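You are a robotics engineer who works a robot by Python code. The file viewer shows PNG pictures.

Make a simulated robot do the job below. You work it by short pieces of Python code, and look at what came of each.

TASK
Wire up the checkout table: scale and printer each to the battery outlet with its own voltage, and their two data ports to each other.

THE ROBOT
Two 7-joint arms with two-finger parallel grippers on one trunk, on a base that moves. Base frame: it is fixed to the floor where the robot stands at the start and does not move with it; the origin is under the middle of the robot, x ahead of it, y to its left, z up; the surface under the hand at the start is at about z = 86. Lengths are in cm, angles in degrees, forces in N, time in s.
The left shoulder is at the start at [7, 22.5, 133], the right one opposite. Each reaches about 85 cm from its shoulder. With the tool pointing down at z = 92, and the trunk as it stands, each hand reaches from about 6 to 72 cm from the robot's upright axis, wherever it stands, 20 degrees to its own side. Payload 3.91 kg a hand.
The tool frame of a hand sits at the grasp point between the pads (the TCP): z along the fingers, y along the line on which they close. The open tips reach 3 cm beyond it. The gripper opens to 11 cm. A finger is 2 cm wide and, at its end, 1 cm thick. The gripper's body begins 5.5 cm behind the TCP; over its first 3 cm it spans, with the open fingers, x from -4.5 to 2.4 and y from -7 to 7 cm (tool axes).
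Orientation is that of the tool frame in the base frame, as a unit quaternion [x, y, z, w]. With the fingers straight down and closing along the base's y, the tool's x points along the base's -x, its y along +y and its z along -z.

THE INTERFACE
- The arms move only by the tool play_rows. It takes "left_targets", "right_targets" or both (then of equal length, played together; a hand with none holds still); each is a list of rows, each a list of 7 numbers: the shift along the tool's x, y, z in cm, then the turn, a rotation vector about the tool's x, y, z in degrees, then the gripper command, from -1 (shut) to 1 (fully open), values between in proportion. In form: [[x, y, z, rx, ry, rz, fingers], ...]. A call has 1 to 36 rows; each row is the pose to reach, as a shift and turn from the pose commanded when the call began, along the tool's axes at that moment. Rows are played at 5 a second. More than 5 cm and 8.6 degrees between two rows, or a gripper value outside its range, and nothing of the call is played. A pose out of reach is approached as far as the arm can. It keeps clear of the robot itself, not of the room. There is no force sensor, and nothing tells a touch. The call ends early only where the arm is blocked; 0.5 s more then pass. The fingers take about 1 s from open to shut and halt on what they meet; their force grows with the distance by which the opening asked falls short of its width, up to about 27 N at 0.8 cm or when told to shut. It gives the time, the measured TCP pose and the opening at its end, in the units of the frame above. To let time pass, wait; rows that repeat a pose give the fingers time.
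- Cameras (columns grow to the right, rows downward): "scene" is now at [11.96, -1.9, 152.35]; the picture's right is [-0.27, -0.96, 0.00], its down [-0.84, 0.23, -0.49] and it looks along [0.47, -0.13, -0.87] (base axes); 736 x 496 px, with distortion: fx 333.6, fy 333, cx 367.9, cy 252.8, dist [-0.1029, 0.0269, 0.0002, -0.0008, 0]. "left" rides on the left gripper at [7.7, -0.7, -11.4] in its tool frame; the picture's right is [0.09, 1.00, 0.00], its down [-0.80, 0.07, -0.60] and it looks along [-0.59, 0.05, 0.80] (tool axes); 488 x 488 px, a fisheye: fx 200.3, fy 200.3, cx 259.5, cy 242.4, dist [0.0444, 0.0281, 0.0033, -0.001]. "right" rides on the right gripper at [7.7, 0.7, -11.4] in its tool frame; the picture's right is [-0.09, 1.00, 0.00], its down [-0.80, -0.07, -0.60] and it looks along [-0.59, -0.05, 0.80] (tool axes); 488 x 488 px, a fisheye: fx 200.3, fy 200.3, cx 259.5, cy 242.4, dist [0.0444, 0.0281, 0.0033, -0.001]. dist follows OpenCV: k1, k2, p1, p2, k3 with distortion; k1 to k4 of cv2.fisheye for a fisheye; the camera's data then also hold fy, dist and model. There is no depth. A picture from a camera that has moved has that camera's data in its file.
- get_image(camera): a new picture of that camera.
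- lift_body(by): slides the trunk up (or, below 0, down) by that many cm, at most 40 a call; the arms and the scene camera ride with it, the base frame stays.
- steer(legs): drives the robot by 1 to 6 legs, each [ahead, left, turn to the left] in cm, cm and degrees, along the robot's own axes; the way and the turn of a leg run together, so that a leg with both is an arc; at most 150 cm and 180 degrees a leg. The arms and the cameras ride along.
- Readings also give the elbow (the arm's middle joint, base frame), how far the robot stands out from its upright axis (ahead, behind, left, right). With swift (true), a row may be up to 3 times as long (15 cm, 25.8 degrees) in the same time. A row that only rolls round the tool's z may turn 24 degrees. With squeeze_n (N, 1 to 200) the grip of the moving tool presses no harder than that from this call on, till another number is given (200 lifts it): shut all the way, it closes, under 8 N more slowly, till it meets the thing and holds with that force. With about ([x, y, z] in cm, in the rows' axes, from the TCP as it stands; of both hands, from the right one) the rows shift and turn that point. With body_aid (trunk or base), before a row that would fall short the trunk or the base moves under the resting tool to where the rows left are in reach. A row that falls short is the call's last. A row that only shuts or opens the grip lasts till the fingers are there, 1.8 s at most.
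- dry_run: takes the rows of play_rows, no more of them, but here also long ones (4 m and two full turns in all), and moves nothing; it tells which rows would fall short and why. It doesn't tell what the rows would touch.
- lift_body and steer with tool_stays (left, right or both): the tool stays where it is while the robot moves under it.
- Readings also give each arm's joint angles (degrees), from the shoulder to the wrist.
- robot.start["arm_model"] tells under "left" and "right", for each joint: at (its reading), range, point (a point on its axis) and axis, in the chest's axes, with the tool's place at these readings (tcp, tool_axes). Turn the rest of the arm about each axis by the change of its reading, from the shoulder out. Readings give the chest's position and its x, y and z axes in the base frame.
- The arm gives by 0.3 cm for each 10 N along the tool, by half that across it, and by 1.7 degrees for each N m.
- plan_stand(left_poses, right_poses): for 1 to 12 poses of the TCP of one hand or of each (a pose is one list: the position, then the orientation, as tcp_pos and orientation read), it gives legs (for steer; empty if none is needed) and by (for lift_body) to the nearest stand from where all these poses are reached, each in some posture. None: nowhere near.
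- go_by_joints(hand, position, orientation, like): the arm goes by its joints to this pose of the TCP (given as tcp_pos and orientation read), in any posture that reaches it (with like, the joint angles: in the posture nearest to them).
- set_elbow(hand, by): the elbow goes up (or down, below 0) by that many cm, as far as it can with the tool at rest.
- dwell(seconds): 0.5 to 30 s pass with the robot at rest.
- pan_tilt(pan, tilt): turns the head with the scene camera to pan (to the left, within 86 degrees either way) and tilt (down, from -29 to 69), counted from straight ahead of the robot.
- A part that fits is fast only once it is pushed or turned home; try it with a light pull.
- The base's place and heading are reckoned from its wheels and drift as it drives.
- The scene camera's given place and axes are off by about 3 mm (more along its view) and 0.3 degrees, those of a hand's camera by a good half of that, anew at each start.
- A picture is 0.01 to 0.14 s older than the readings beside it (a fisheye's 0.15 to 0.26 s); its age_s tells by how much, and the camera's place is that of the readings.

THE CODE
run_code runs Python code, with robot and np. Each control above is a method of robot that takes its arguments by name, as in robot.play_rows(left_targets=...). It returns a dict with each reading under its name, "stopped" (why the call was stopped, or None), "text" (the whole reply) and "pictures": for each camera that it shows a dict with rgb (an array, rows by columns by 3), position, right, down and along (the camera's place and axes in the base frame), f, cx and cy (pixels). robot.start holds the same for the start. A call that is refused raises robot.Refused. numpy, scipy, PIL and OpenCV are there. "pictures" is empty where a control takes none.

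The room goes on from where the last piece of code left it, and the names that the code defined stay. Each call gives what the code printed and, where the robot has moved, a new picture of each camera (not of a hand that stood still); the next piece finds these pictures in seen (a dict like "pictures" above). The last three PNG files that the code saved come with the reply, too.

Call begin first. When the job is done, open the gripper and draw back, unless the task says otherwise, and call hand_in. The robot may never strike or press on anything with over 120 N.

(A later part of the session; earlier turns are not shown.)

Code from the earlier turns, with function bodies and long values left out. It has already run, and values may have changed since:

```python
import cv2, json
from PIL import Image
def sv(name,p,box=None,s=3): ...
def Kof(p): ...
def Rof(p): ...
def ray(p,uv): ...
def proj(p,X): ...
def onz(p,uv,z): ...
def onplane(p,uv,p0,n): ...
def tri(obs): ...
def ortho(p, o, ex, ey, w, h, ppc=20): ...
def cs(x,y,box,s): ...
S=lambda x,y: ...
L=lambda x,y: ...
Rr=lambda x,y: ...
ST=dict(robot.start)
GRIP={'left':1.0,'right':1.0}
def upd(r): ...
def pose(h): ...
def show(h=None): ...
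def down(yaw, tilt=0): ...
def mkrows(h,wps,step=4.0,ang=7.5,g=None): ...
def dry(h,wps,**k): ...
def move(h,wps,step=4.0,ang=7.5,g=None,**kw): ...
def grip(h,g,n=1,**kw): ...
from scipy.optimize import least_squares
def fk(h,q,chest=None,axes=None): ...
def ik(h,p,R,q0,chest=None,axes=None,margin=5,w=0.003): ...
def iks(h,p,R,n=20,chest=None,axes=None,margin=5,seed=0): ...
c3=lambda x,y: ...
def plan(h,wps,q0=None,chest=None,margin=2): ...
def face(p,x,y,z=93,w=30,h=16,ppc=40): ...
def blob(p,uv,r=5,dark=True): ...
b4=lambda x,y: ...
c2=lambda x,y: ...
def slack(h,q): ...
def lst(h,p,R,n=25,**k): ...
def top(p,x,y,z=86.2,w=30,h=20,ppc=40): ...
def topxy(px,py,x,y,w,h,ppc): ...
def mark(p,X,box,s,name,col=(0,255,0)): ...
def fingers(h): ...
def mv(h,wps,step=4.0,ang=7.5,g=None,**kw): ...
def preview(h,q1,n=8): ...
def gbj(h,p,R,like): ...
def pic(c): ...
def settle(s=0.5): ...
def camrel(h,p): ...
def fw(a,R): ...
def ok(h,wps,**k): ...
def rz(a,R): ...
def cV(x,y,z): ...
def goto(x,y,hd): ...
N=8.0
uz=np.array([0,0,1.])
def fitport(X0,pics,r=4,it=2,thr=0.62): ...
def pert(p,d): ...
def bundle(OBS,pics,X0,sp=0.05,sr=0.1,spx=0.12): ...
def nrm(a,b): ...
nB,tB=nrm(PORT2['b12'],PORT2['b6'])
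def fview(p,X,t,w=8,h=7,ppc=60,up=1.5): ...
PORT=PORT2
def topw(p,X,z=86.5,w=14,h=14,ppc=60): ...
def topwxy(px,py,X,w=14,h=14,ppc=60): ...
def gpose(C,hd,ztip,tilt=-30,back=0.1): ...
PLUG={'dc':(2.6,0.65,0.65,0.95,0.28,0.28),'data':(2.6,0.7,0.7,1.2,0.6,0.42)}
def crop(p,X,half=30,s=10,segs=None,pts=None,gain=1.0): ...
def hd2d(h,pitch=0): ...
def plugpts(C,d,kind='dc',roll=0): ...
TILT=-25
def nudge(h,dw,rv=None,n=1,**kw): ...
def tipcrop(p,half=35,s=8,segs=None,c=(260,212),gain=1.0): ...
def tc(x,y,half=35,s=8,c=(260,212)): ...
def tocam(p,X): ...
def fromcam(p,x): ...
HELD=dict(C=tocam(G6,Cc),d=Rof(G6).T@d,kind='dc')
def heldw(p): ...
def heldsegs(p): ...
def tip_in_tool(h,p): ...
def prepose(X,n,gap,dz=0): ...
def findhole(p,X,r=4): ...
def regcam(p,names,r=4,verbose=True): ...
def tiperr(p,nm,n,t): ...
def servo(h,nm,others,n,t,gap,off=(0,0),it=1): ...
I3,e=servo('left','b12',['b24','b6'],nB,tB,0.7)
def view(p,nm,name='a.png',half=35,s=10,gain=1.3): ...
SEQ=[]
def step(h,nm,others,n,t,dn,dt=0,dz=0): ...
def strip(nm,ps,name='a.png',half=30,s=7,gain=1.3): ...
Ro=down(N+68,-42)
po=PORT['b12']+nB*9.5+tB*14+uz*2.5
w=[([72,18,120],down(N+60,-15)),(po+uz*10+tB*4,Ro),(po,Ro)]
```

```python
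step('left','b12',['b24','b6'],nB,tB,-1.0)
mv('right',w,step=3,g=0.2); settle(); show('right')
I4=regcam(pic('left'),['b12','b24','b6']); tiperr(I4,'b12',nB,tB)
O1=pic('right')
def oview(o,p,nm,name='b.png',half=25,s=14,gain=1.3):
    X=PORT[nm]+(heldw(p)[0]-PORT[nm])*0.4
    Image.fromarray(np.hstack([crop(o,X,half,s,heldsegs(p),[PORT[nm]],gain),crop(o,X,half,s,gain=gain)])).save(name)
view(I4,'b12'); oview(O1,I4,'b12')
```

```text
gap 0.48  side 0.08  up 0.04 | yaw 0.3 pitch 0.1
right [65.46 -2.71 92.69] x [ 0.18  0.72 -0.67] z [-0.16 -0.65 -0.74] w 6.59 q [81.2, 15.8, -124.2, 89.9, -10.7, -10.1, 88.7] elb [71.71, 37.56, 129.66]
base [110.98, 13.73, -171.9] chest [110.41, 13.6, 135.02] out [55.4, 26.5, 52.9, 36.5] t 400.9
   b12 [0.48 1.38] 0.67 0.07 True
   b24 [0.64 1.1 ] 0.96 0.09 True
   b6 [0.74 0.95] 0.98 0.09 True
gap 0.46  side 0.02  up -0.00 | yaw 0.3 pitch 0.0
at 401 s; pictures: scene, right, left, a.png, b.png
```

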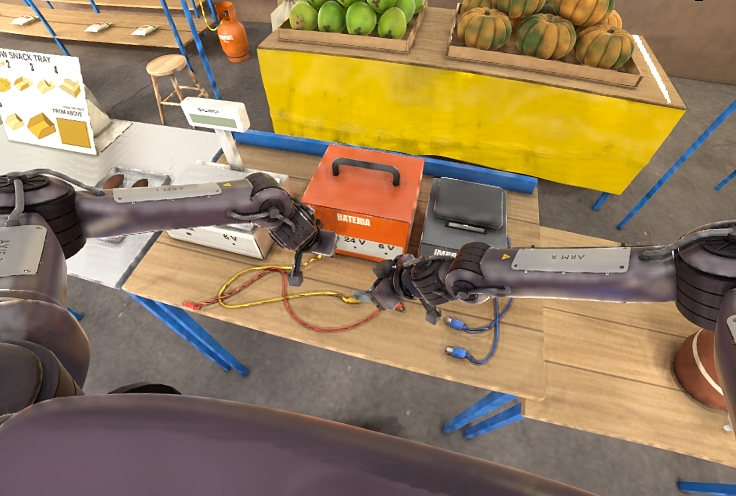

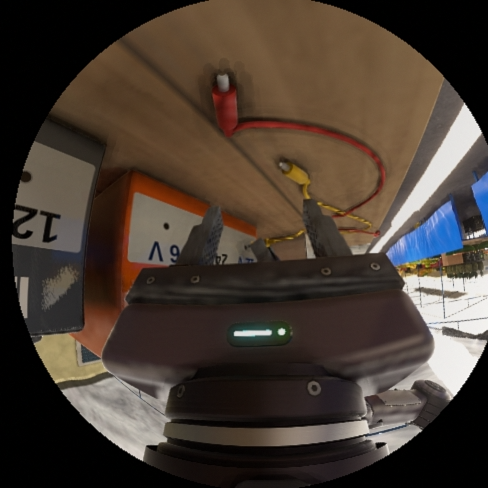

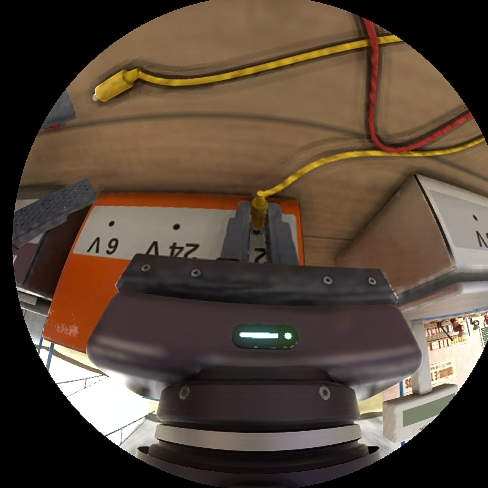

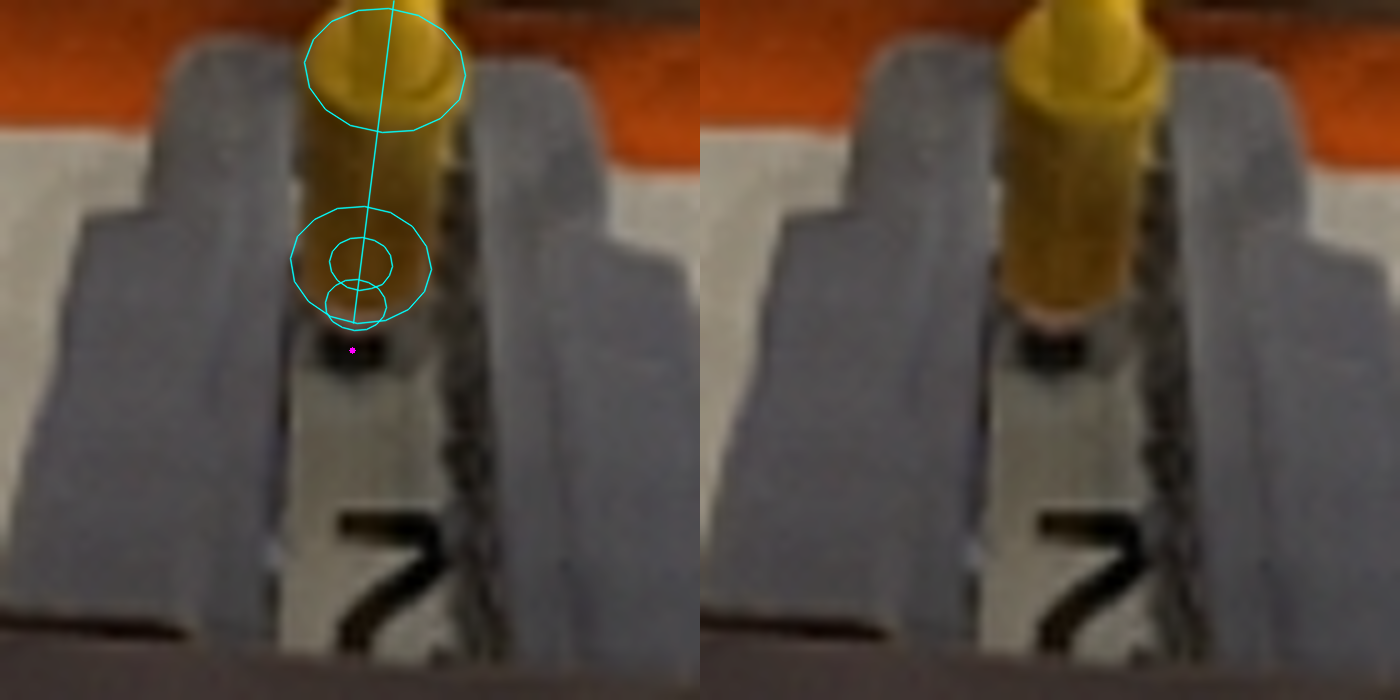

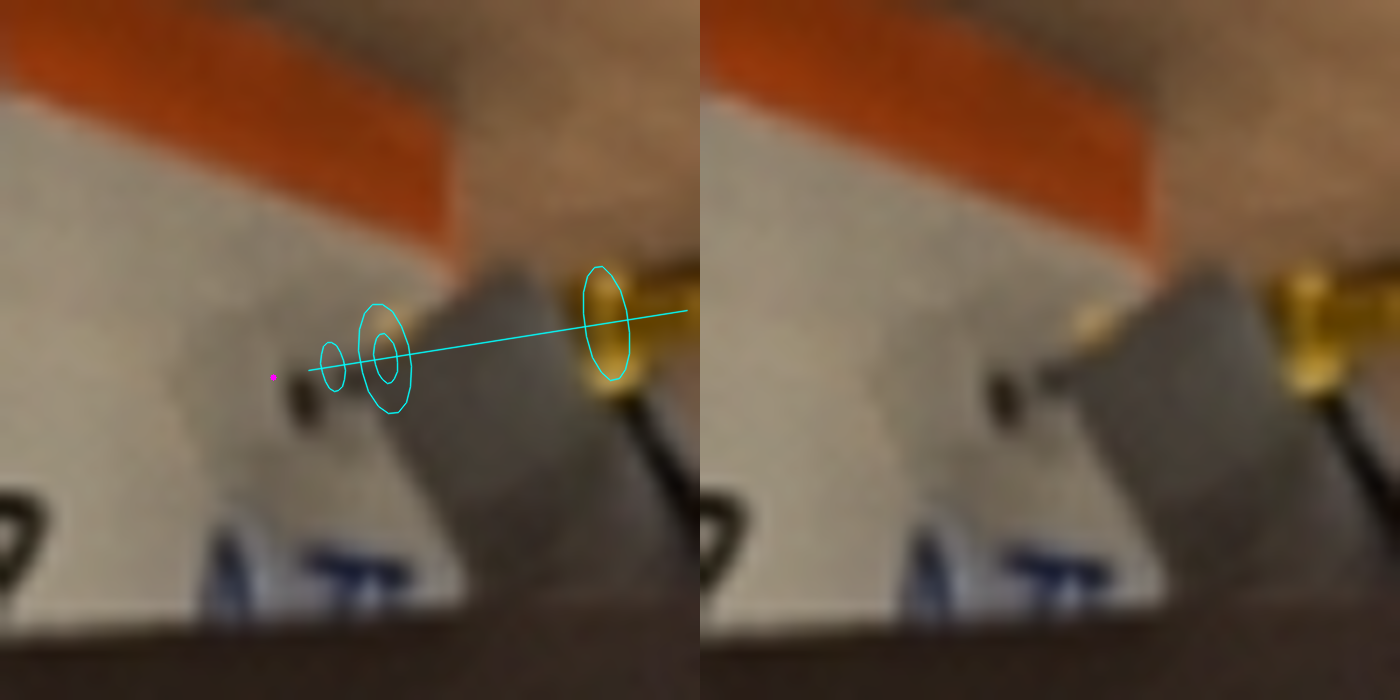

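```python
def sideavg(h,nm,n,t,k=6,ppc=100,r=3):
    ims=[]; moves=[(0,0,0),(0.3,0,0.25),(0.2,-0.3,0.3),(-0.3,0.2,0.2),(-0.3,0.3,-0.3),(0.1,-0.2,-0.45)][:k]
    for m in moves:
        if any(m): nudge(h,n*m[0]+t*m[1]+uz*m[2])
        o=pic(h); c=blob(o,proj(o,PORT[nm])+np.array(SOFF),r); X=onplane(o,c,PORT[nm],t)
        ims.append(ortho(o,X+n*2.2,n,-uz,6.4,4,ppc).astype(float)); print(np.array(c)-proj(o,PORT[nm]),end=' ')
    return np.mean(ims,0),ims
def drawside(im,p,nm,n,ppc=100,gain=1.4,s=2):
    im=cv2.resize(np.clip(im*gain,0,255).astype(np.uint8),None,fx=s,fy=s,interpolation=cv2.INTER_CUBIC); ppc*=s; H,W=im.shape[:2]
    f=lambda X:(int(round(W/2+((X-PORT[nm])@n-2.2)*ppc)),int(round(H/2-(X-PORT[nm])[2]*ppc)))
    cv2.line(im,f(PORT[nm]-n),f(PORT[nm]+n*5.4),(255,0,255),1); cv2.line(im,f(PORT[nm]-uz),f(PORT[nm]+uz),(255,0,255),1)
    C_,d_=heldw(p); L,a,b,tl,ta,tb=PLUG[HELD['kind']]; u=np.cross(d_,np.cross(uz,d_)); u/=np.linalg.norm(u)
    pts=[(-L/2,b),(L/2,b),(L/2,tb),(L/2+tl-0.3,tb),(L/2+tl,tb*0.5)]; pts=pts+[(x,-y) for x,y in pts[::-1]]
    cv2.polylines(im,[np.array([f(C_+d_*x+u*y) for x,y in pts])],True,(0,255,255),1,cv2.LINE_AA)
    return im
SOFF=(2,1.6)
av,ims=sideavg('right','b12',nB,tB,r=2)
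I5=regcam(pic('left'),['b12','b24','b6']); tiperr(I5,'b12',nB,tB)
Image.fromarray(drawside(av,I5,'b12',nB)).save('a.png')
```

```text
[2.36 1.79] [3.03 0.66] [3.09 0.82] [2.74 0.07] [3.89 0.48] [3.81 1.14]    b12 [0.52 1.34] 0.69 0.1 True
   b24 [0.65 1.02] 0.97 0.08 True
   b6 [0.73 0.87] 0.97 0.09 True
gap 0.46  side 0.03  up -0.00 | yaw 0.3 pitch 0.0
at 406 s; pictures: scene, a.png
```

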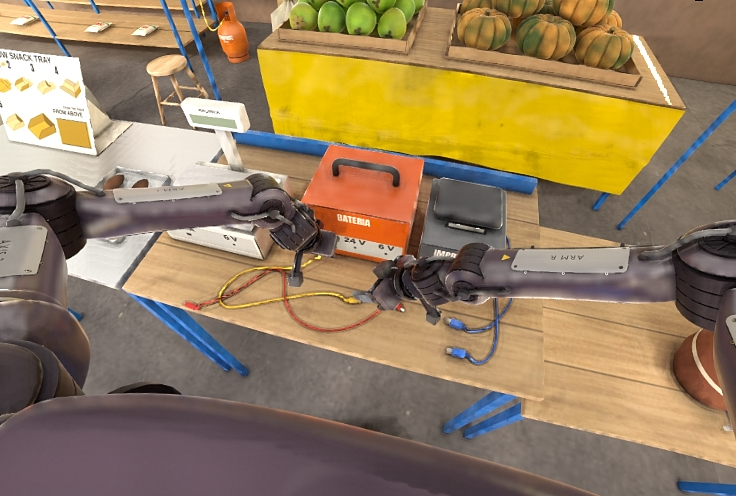

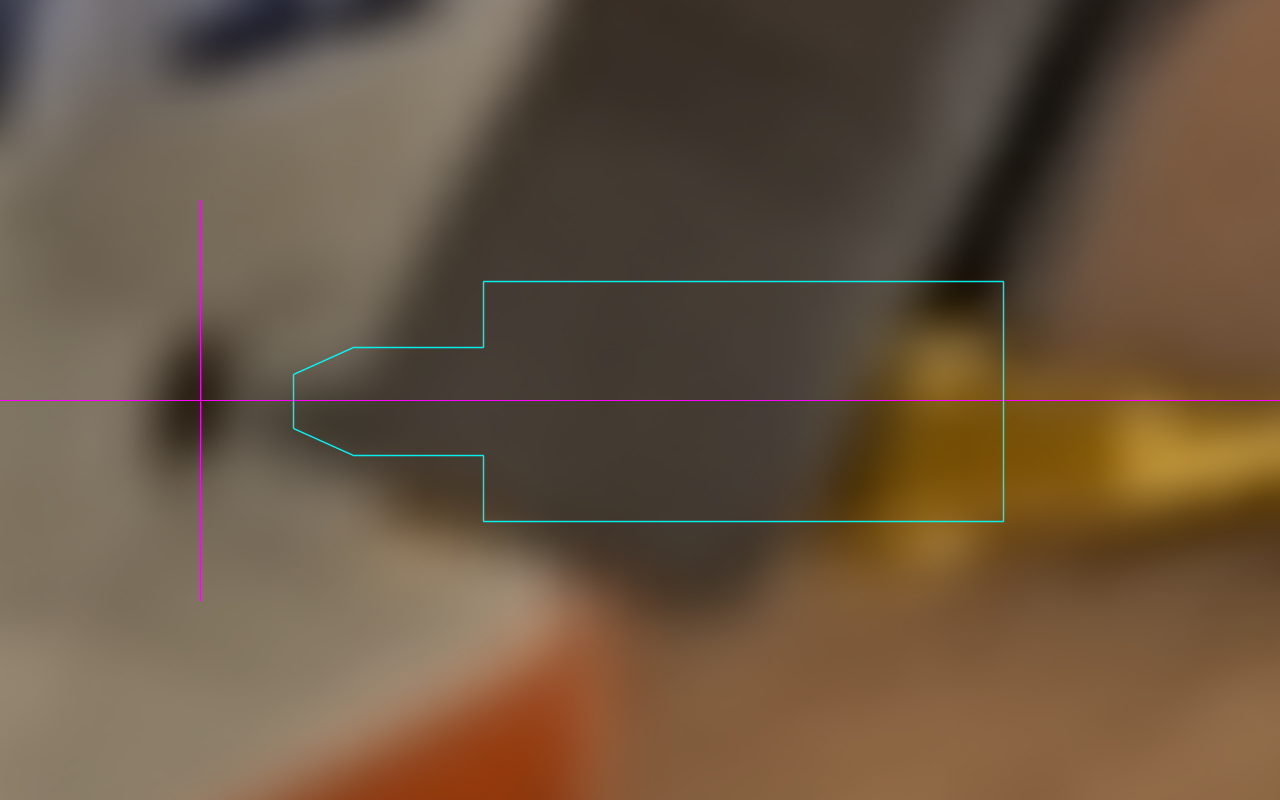

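```python
def fixheld(p,n,dnose,drear):
    C_,d_=heldw(p); L,_,_,tl,_,_=PLUG[HELD['kind']]
    a=C_+d_*(L/2+tl)+n*dnose[0]+uz*dnose[1]; b=C_-d_*L/2+n*drear[0]+uz*drear[1]; d=(a-b)/np.linalg.norm(a-b)
    HELD['d']=Rof(p).T@d; HELD['C']=tocam(p,a-d*(L/2+tl))
fixheld(I5,nB,(-0.17,-0.13),(-0.27,-0.24)); tiperr(I5,'b12',nB,tB)
def turn_about_tip(h,rv_world):
    p=pic(h); TT,_=tip_in_tool(h,p); R=pose(h)[1]
    upd(robot.play_rows(**{h+'_targets':[[0,0,0,*map(float,R.inv().apply(rv_world)),float(GRIP[h])]]},about=[float(v) for v in TT])); settle()
nudge('left',nB*0.4)
turn_about_tip('left',-tB*1.3)
I6,e=servo('left','b12',['b24','b6'],nB,tB,0.45)
I6,e=servo('left','b12',['b24','b6'],nB,tB,0.3) if max(abs(e[1]),abs(e[2]))>0.04 else (I6,e)
view(I6,'b12'); oview(pic('right'),I6,'b12')
```

```text
gap 0.29  side 0.03  up -0.13 | yaw 0.3 pitch 1.9
   b12 [0.19 0.18] 0.64 0.1 True
   b24 [-0.03  0.42] 0.97 0.09 True
   b6 [0.03 0.43] 0.97 0.08 True
gap 0.69  side 0.06  up -0.14 | yaw 0.3 pitch 0.7
   b12 [0.85 0.59] 0.72 0.08 True
   b24 [0.6  0.25] 0.96 0.08 True
   b6 [0.33 0.18] 0.98 0.08 True
gap 0.52  side -0.03  up 0.06 | yaw 0.3 pitch 0.7
   b12 [0.86 0.58] 0.71 0.07 True
   b24 [0.61 0.25] 0.97 0.09 True
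   b6 [0.33 0.18] 0.98 0.08 True
gap 0.52  side -0.03  up 0.06 | yaw 0.3 pitch 0.7
   b12 [-0.24  0.38] 0.74 0.13 True
   b24 [ 0.22 -0.16] 0.97 0.1 True
   b6 [ 0.24 -0.16] 0.97 0.1 True
gap 0.32  side -0.02  up -0.03 | yaw 0.3 pitch 0.7
at 411 s; pictures: scene, a.png, b.png
```

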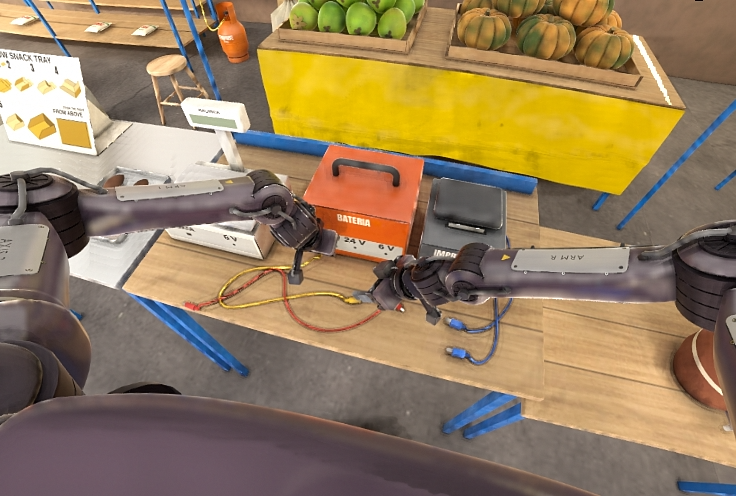

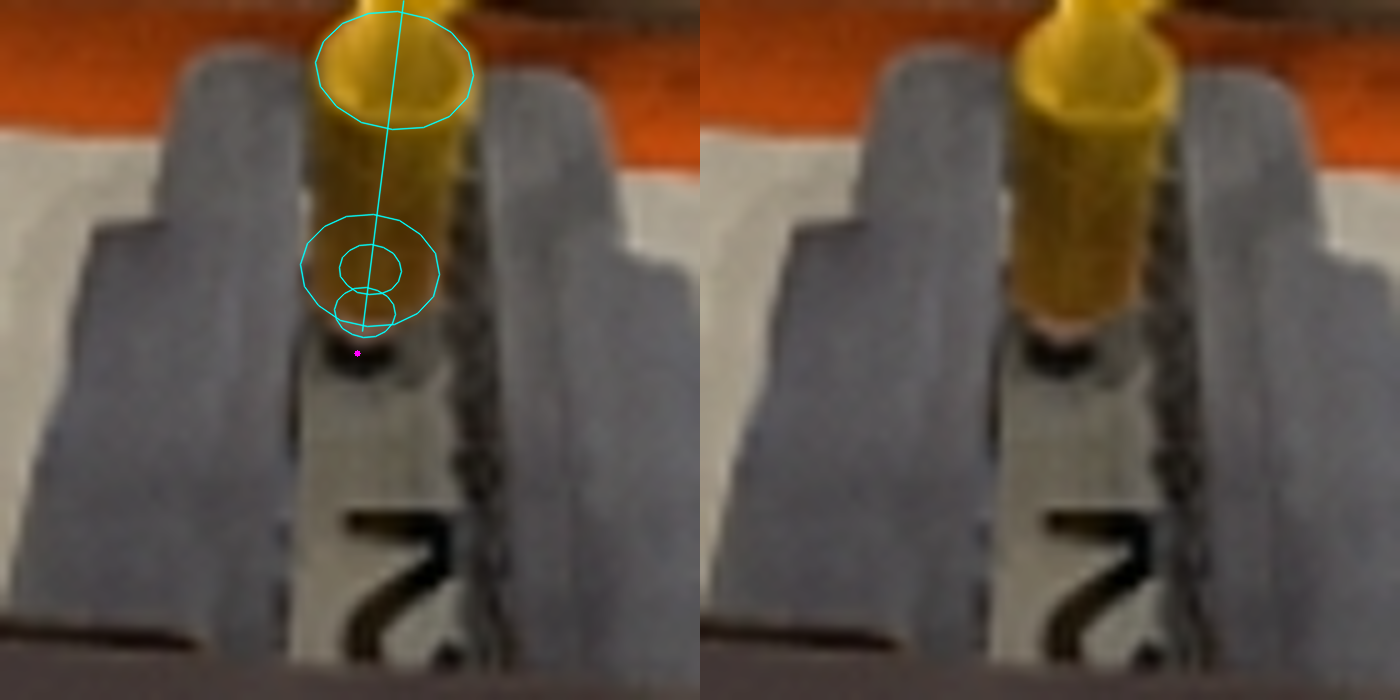

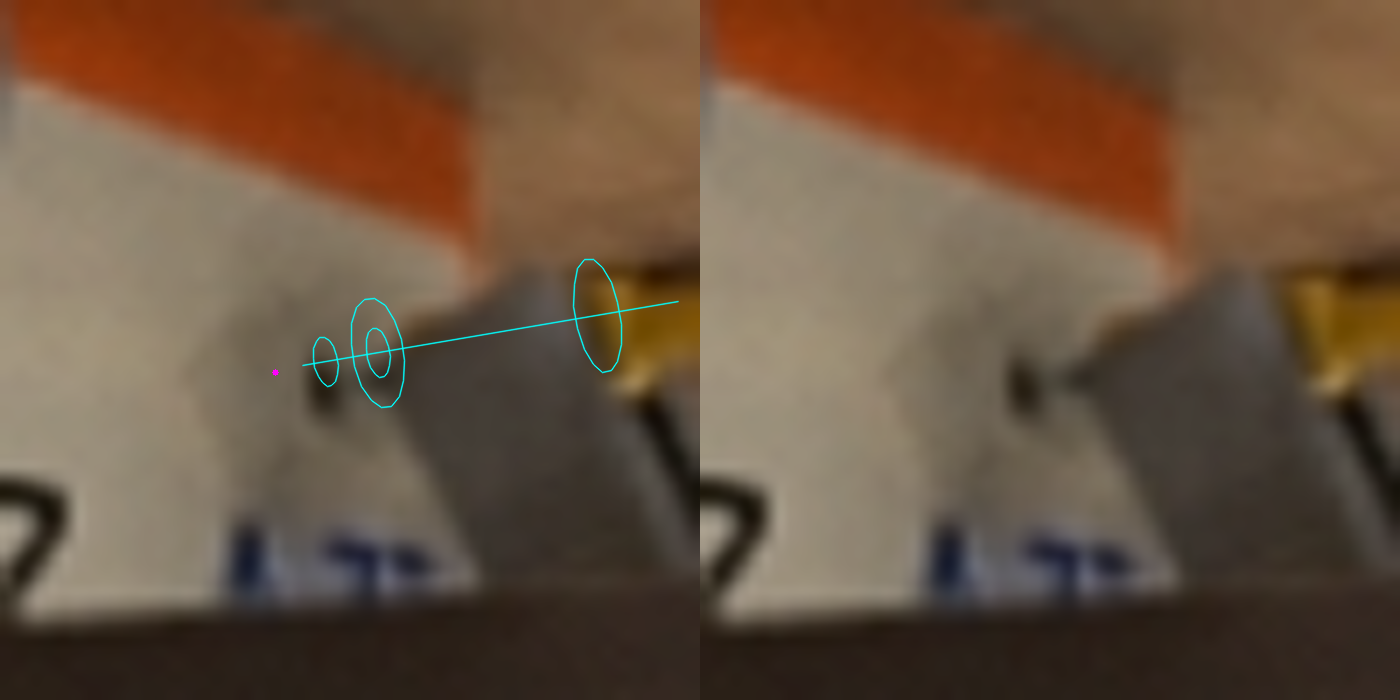

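```python
def push(h,nm,others,n,t,e0,maxlag=0.45,dn=0.25,depth=None,maxn=10,cum=0):
    tl=PLUG[HELD['kind']][3]
    for i in range(maxn):
        p,e=step(h,nm,others,n,t,dn); cum+=dn; lag=cum-(e0[0]-e[0]); print('     cum %.2f lag %.2f'%(cum,lag),pose(h)[0],ST[h+'_grip_width'])
        if lag>maxlag or e[0]<-(tl+0.25): break
    return cum
e0=e.copy(); cum=push('left','b12',['b24','b6'],nB,tB,e0)
strip('b12',SEQ[-4:]); oview(pic('right'),SEQ[-1],'b12')
```

```text
gap 0.09  side -0.05  up 0.02 | yaw 0.3 pitch 0.7
     cum 0.25 lag 0.01 [ 61.39 -17.64  92.97] 1.09
gap -0.10  side -0.01  up 0.03 | yaw 0.4 pitch 0.7
     cum 0.50 lag 0.07 [ 61.26 -17.82  92.94] 1.09
gap -0.25  side -0.02  up 0.03 | yaw 0.4 pitch 0.6
     cum 0.75 lag 0.18 [ 61.21 -17.68  92.9 ] 1.09
gap -0.37  side -0.02  up 0.04 | yaw 0.5 pitch 0.4
     cum 1.00 lag 0.31 [ 61.01 -17.8   92.98] 1.09
gap -0.46  side 0.01  up 0.01 | yaw 0.4 pitch 0.3
     cum 1.25 lag 0.46 [ 60.93 -17.74  92.98] 1.09
at 416 s; pictures: scene, left, a.png, b.png
```

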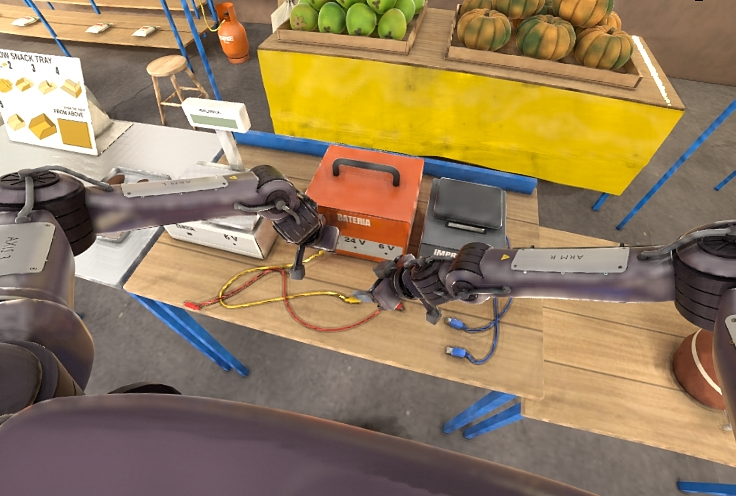

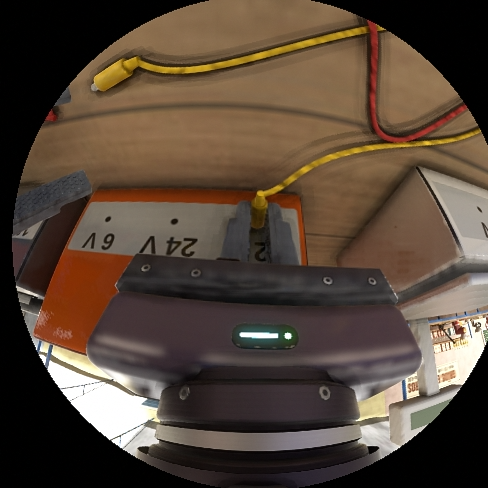

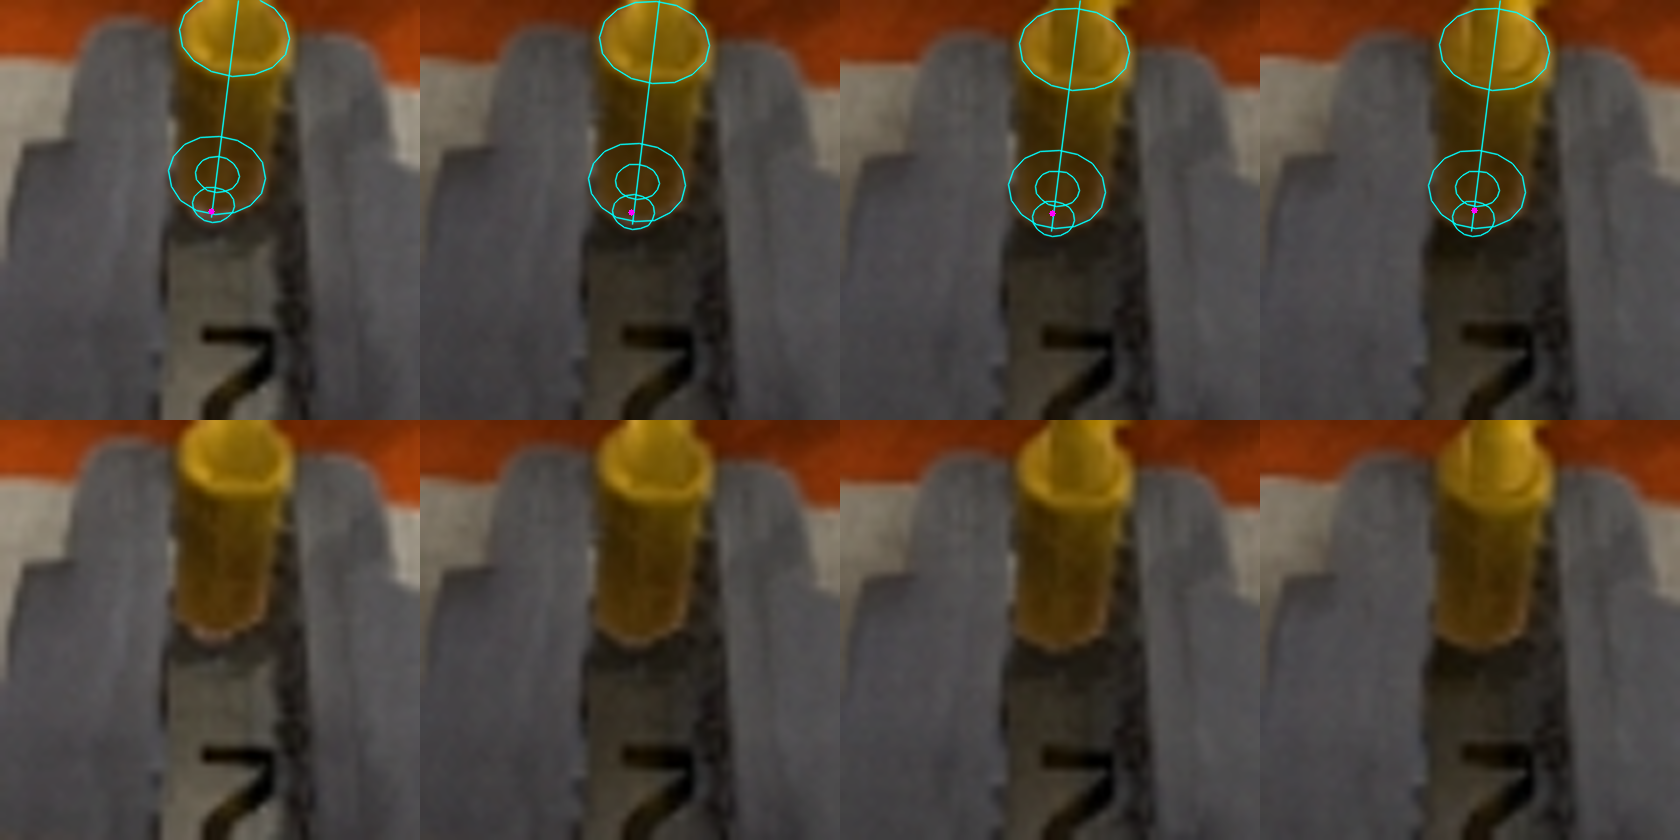

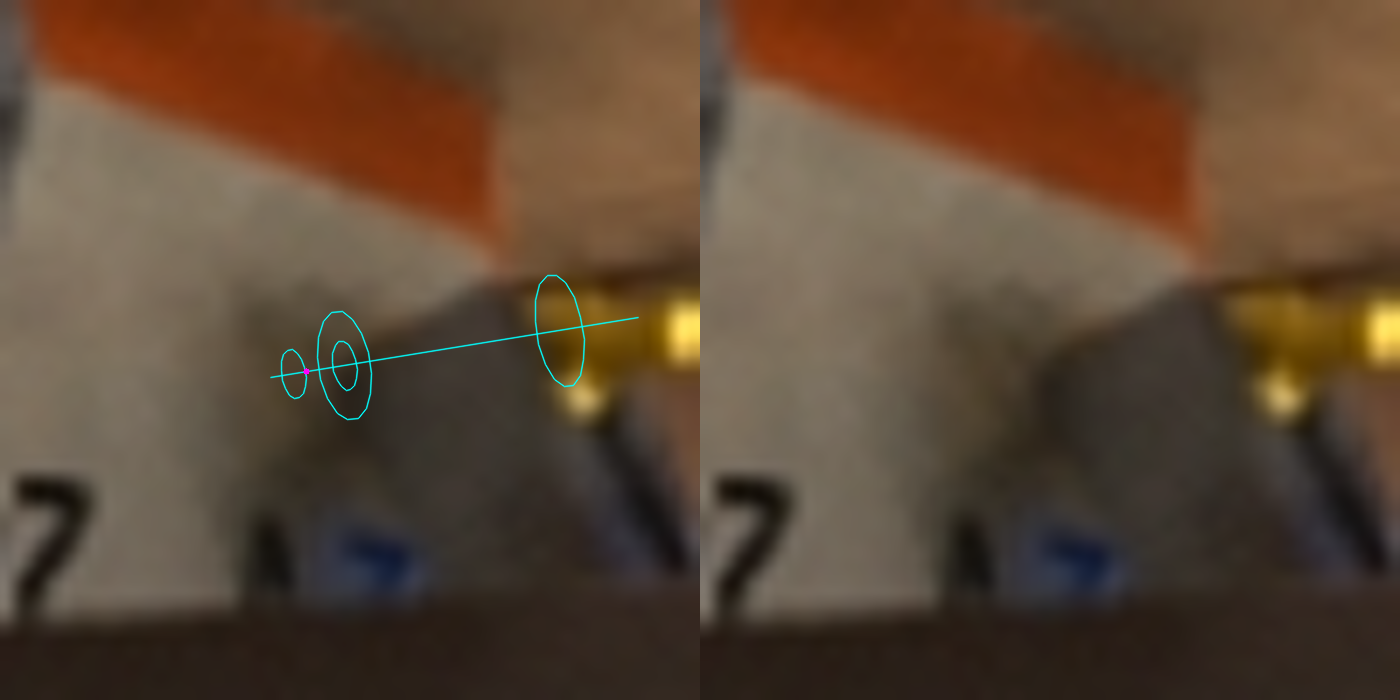

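```python
def step(h,nm,others,n,t,dn,dt=0,dz=0):
    nudge(h,-n*dn+t*dt+uz*dz,n=1 if abs(dn)<0.5 else 2); raw=pic(h); p=regcam(raw,others,verbose=False) if others else raw; e=tiperr(p,nm,n,t); SEQ.append(p)
    print('     raw-reg',[np.round(blob(raw,proj(p,PORT[k]),4)-proj(raw,PORT[k]),1) for k in others],ST['chest position'])
    return p,e
cum=push('left','b12',['b24','b6'],nB,tB,e0,maxlag=0.8,dn=0.2,cum=cum,maxn=5)
strip('b12',SEQ[-4:]); oview(pic('right'),SEQ[-1],'b12')
```

```text
gap -0.53  side -0.02  up 0.05 | yaw 0.4 pitch 0.2
     raw-reg [array([-0.4,  0.9]), array([-0.3,  0.8])] [110.9, 13.72, 135.32]
     cum 1.45 lag 0.60 [ 60.87 -17.82  92.97] 1.09
gap -0.95  side 0.01  up 0.01 | yaw 0.5 pitch 0.2
     raw-reg [array([0.1, 2. ]), array([0.4, 1.9])] [110.74, 13.71, 135.27]
     cum 1.65 lag 0.37 [ 60.5  -17.73  93.06] 1.09
gap -0.98  side 0.01  up 0.00 | yaw 0.5 pitch 0.1
     raw-reg [array([0.1, 2. ]), array([0.3, 1.8])] [110.78, 13.71, 135.27]
     cum 1.85 lag 0.54 [ 60.47 -17.73  93.06] 1.09
gap -0.95  side -0.01  up 0.02 | yaw 0.5 pitch -0.1
     raw-reg [array([ 0. , -0.3]), array([-0.1, -0.3])] [110.92, 13.69, 135.27]
     cum 2.05 lag 0.78 [ 60.46 -17.74  93.07] 1.09
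gap -0.92  side -0.03  up 0.05 | yaw 0.4 pitch -0.3
     raw-reg [array([-0., -0.]), array([-0.3, -0.1])] [111.05, 13.66, 135.4]
     cum 2.25 lag 1.01 [ 60.32 -17.85  93.03] 1.09
at 420 s; pictures: scene, left, a.png, b.png
```

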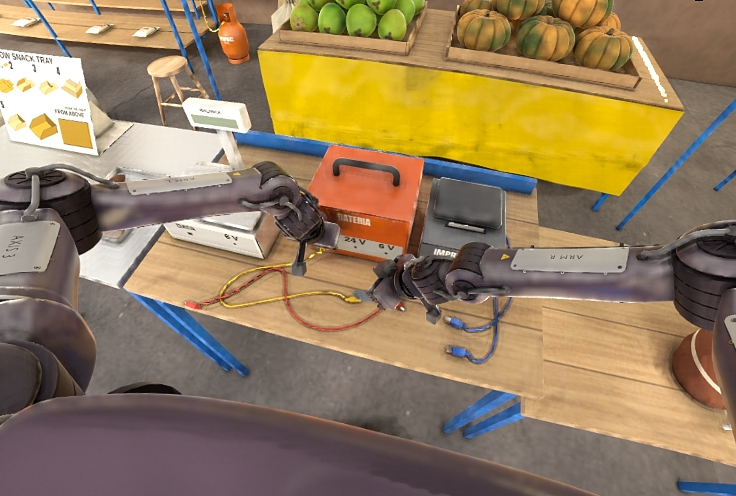

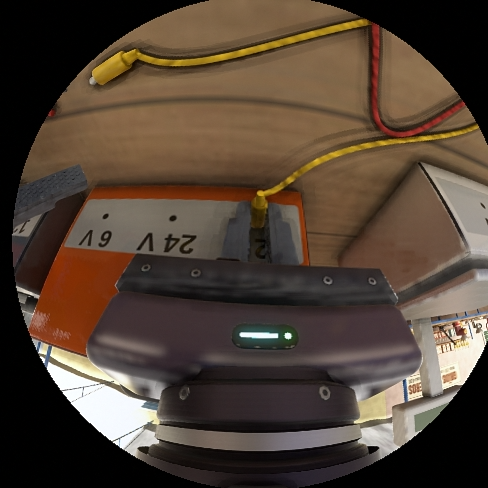

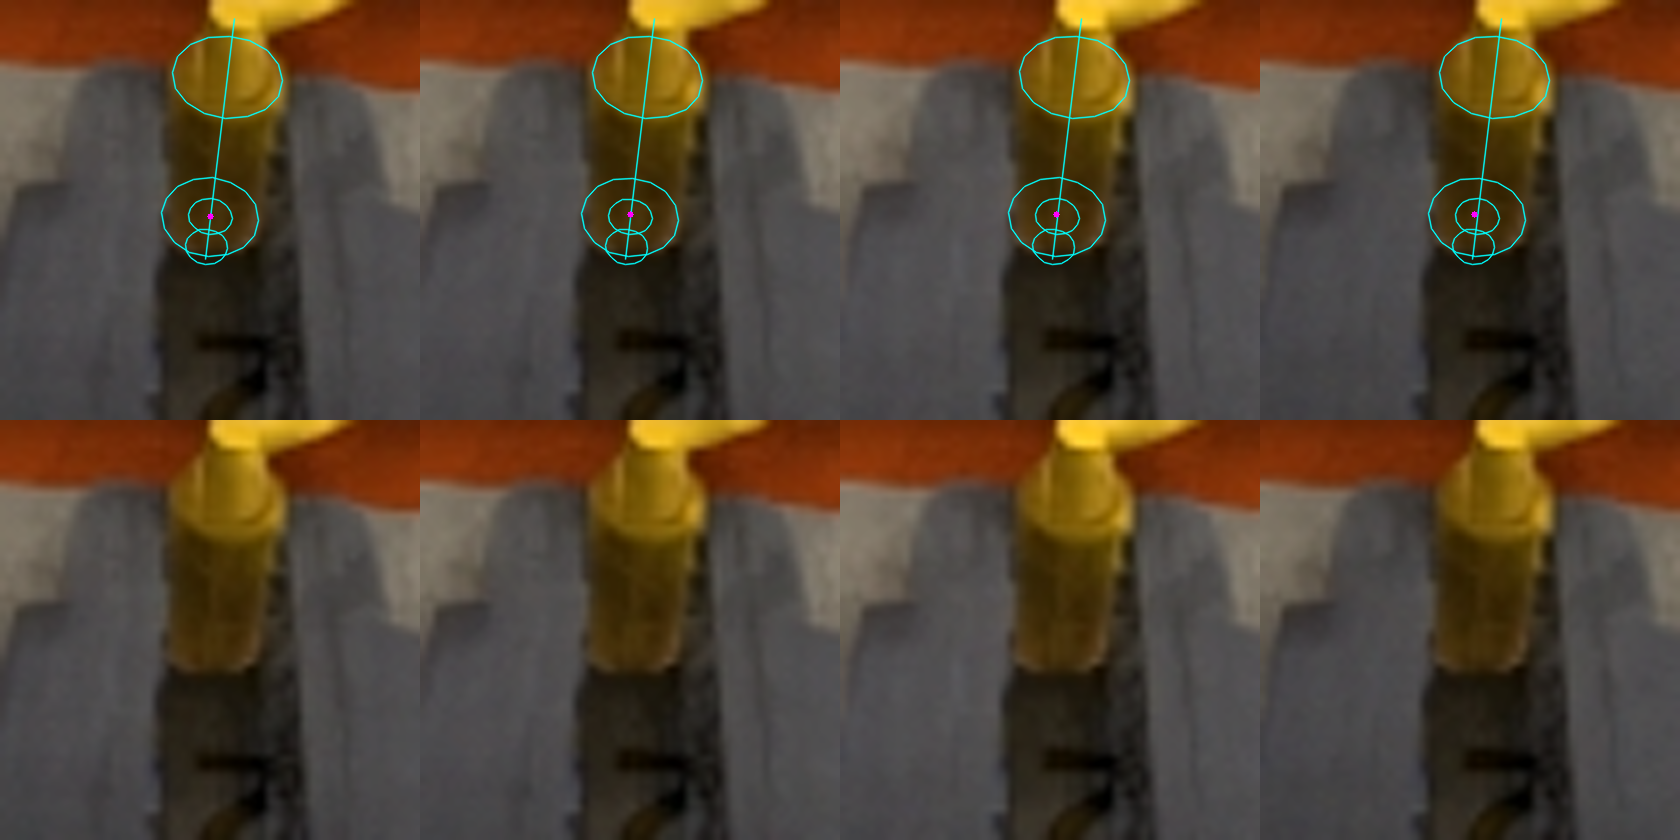

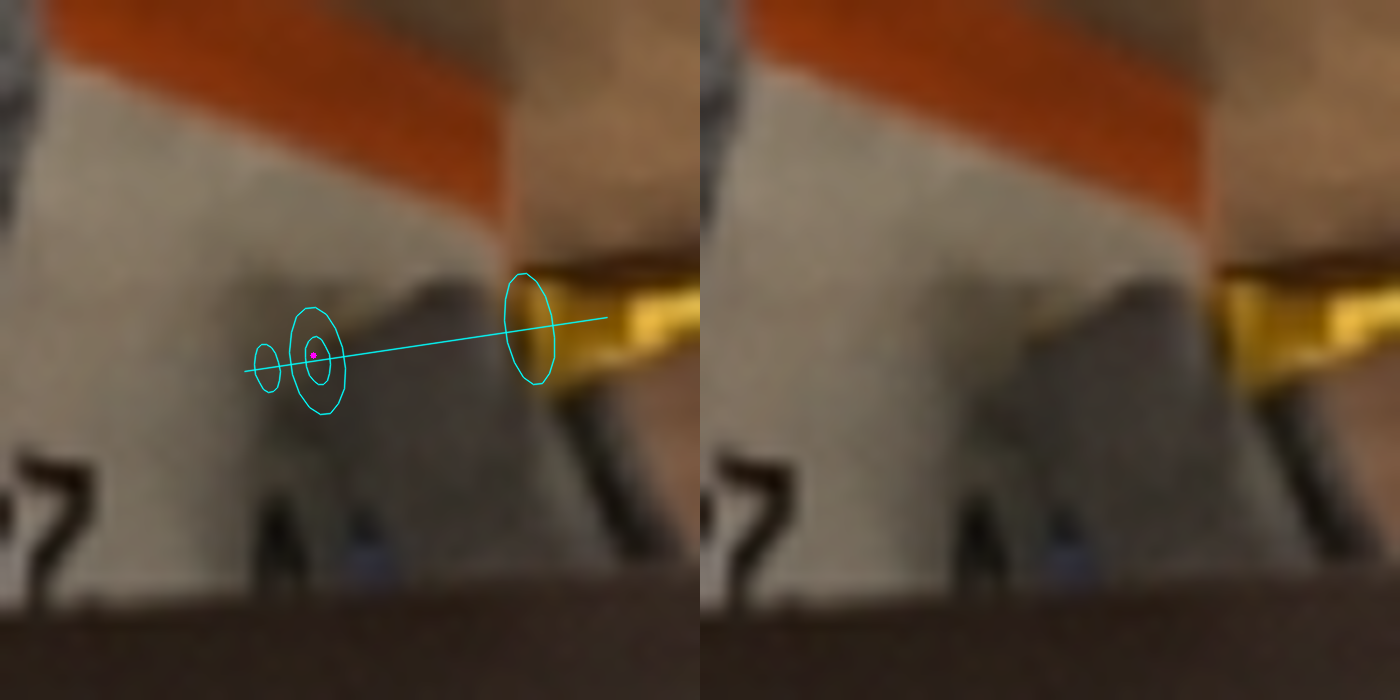

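```python
step('left','b12',['b24','b6'],nB,tB,-1.0)
step('left','b12',['b24','b6'],nB,tB,-0.2)
step('left','b12',['b24','b6'],nB,tB,0.25)
def release(h,n):
    grip(h,-0.45,3); settle()
    nudge(h,n*1.0+uz*3.0,n=3)
release('left',nB)
I7=pic('left'); O2=pic('right')
sg=plugpts(PORT['b12']+nB*1.3,-nB)
Image.fromarray(np.hstack([crop(I7,PORT['b12']+nB,30,12,gain=1.4),crop(O2,PORT['b12']+nB,25,14.4,gain=1.4)])).save('a.png')
```

```text
gap -0.95  side -0.01  up 0.04 | yaw 0.3 pitch 0.7
     raw-reg [array([0.9, 0.9]), array([0.8, 0.8])] [110.58, 13.59, 135.25]
gap -0.89  side -0.04  up 0.07 | yaw 0.2 pitch 0.9
     raw-reg [array([0.8, 0.5]), array([0.3, 0.4])] [110.43, 13.54, 135.32]
gap -0.92  side -0.02  up 0.06 | yaw 0.3 pitch 0.7
     raw-reg [array([-0.5,  0.5]), array([-0.6,  0.5])] [110.51, 13.72, 135.3]
at 427 s; pictures: scene, left, a.png
```

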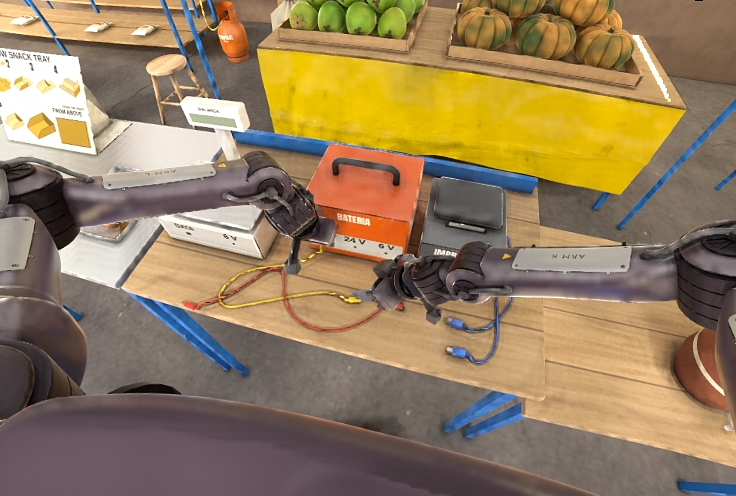

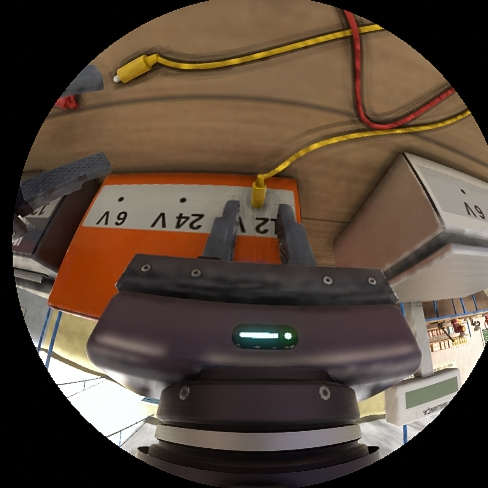

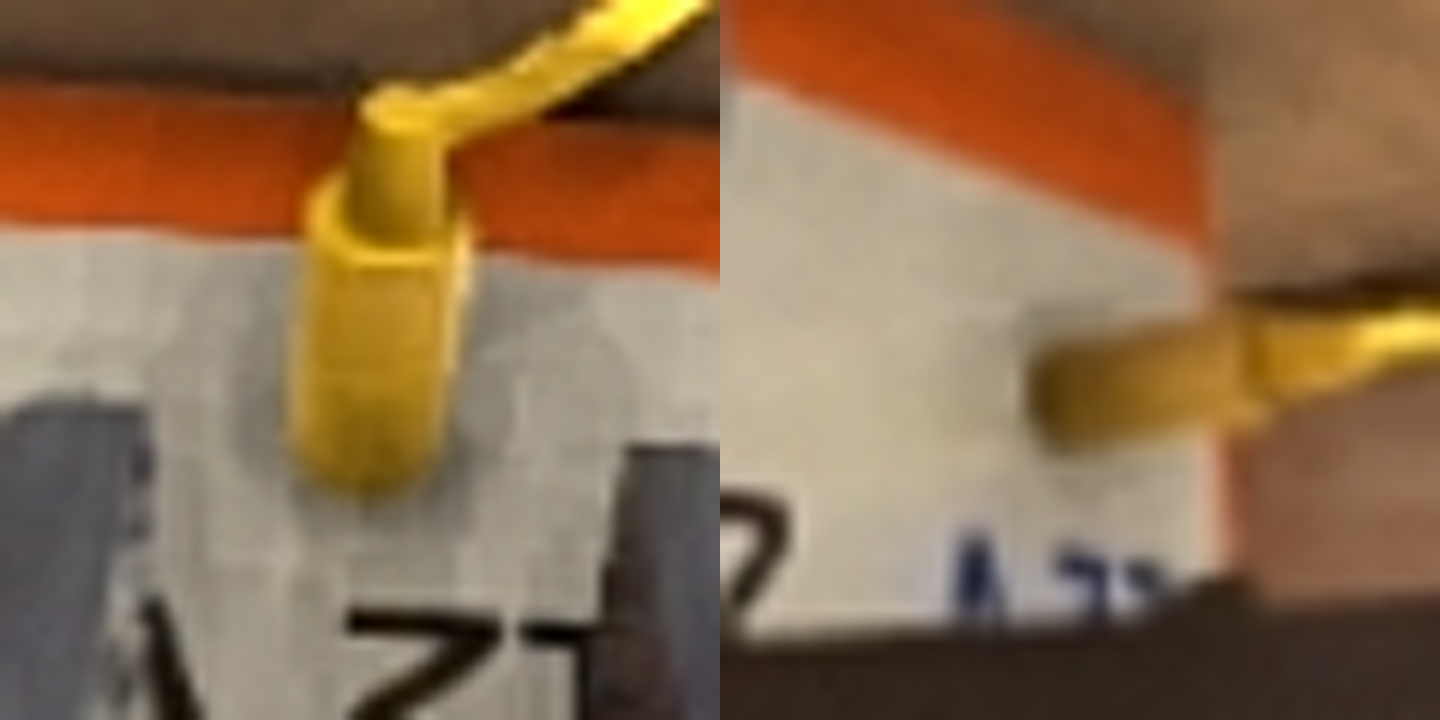

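```python
HELD_L0=dict(HELD)
p_,R_=pose('right')
mv('right',[(p_+uz*10+tB*4+nB*2,R_),([68,30,112],down(N+65,-30))],step=3)
mv('left',[(pose('left')[0]+nB*7+uz*5,None)],step=2); settle()
PS=pic('scene'); G0=pic('left')
sv('a.png',topw(G0,[68,-3],86.5,24,20,50),None,1)
```

```text
at 433 s; pictures: scene, right, left, a.png
```

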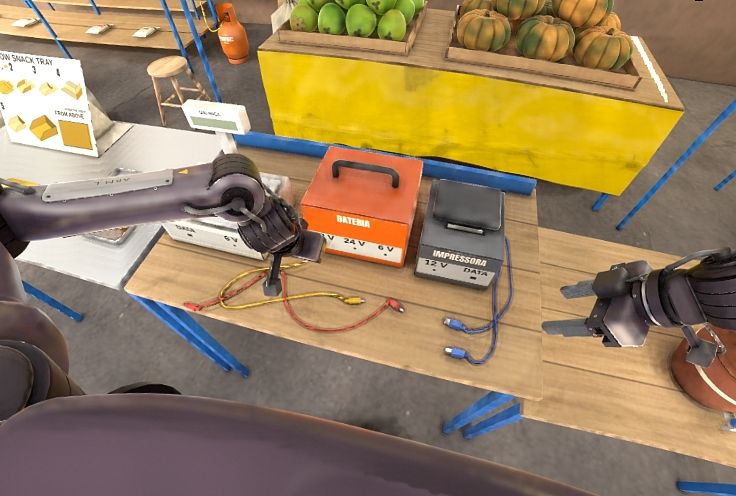

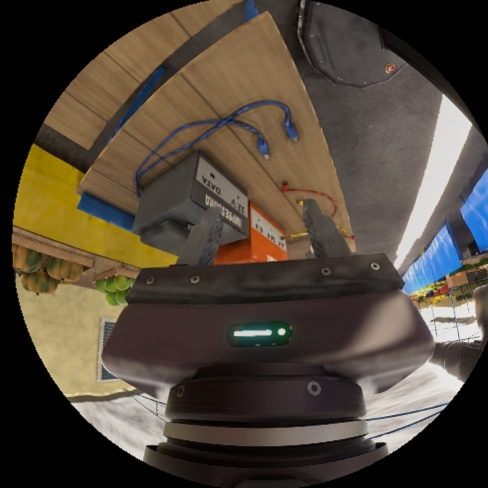

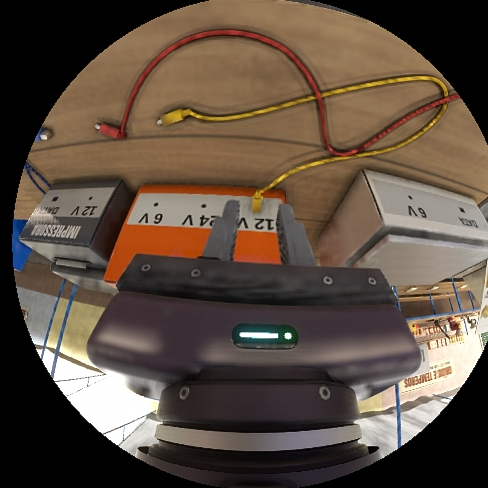

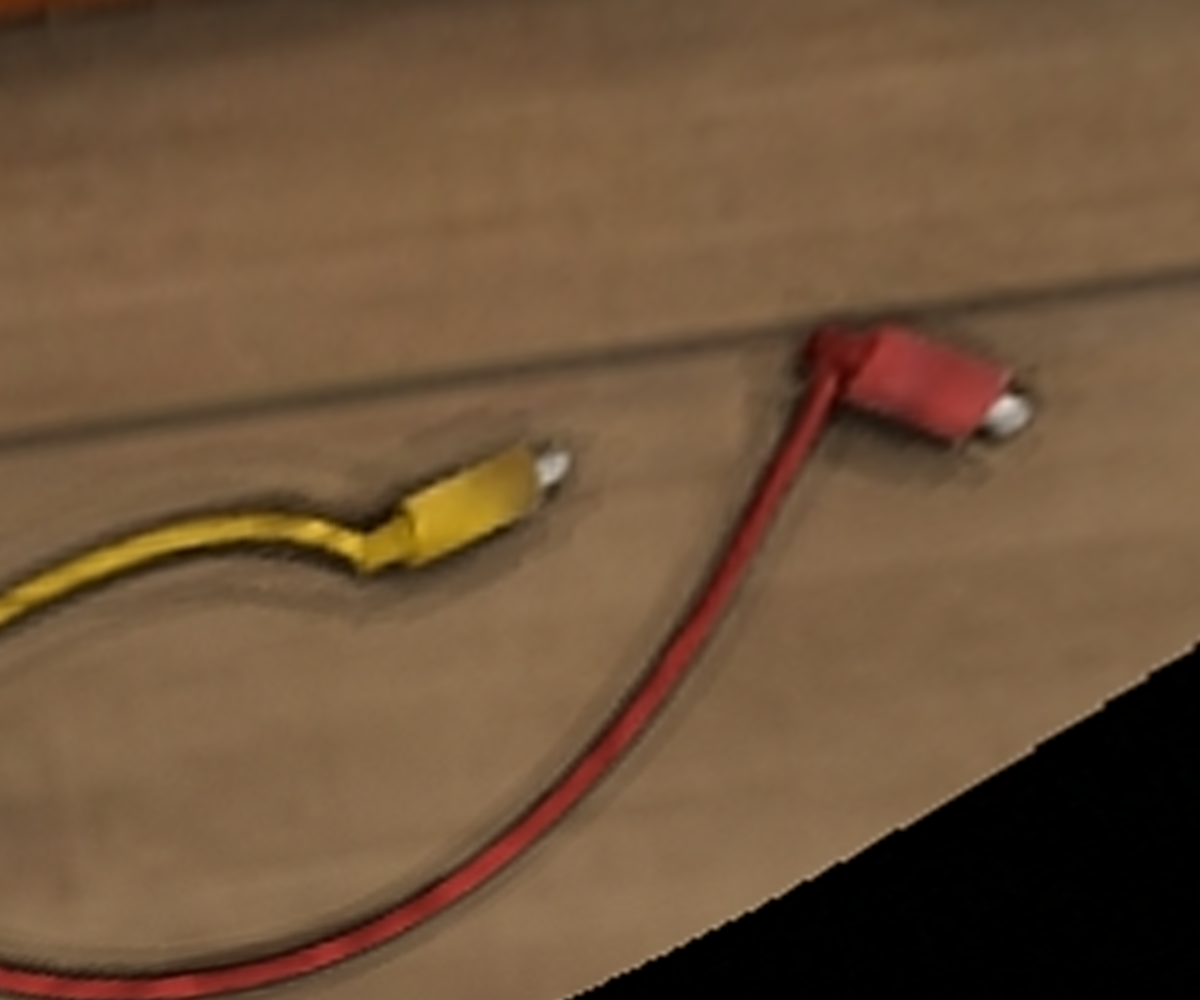

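```python
C=np.array([68.14,-5.64,86.45]); HD=114.5
pg,Rg=gpose(C,HD,86.4,TILT,0.05)
mv('left',[(pg+[0,0,8],Rg),(pg+[0,0,1.5],Rg)],step=2,ang=6,g=-0.45); settle(); show('left')
G2=pic('left'); sg=plugpts(C,hd2d(HD))
Image.fromarray(np.hstack([crop(G2,C,35,10,sg,gain=1.3),crop(G2,C,35,10,gain=1.3)])).save('a.png')
```

```text
left [68.66 -6.86 90.62] x [ 0.38 -0.82 -0.42] z [-0.18  0.38 -0.91] w 3.01 q [68.7, 52.0, -103.6, 99.6, -39.8, -4.8, 57.2] elb [91.99, -34.2, 128.14]
base [110.98, 13.73, -171.9] chest [110.64, 13.83, 135.83] out [50.2, 26.5, 52.2, 59.2] t 437.7
at 438 s; pictures: scene, left, a.png
```

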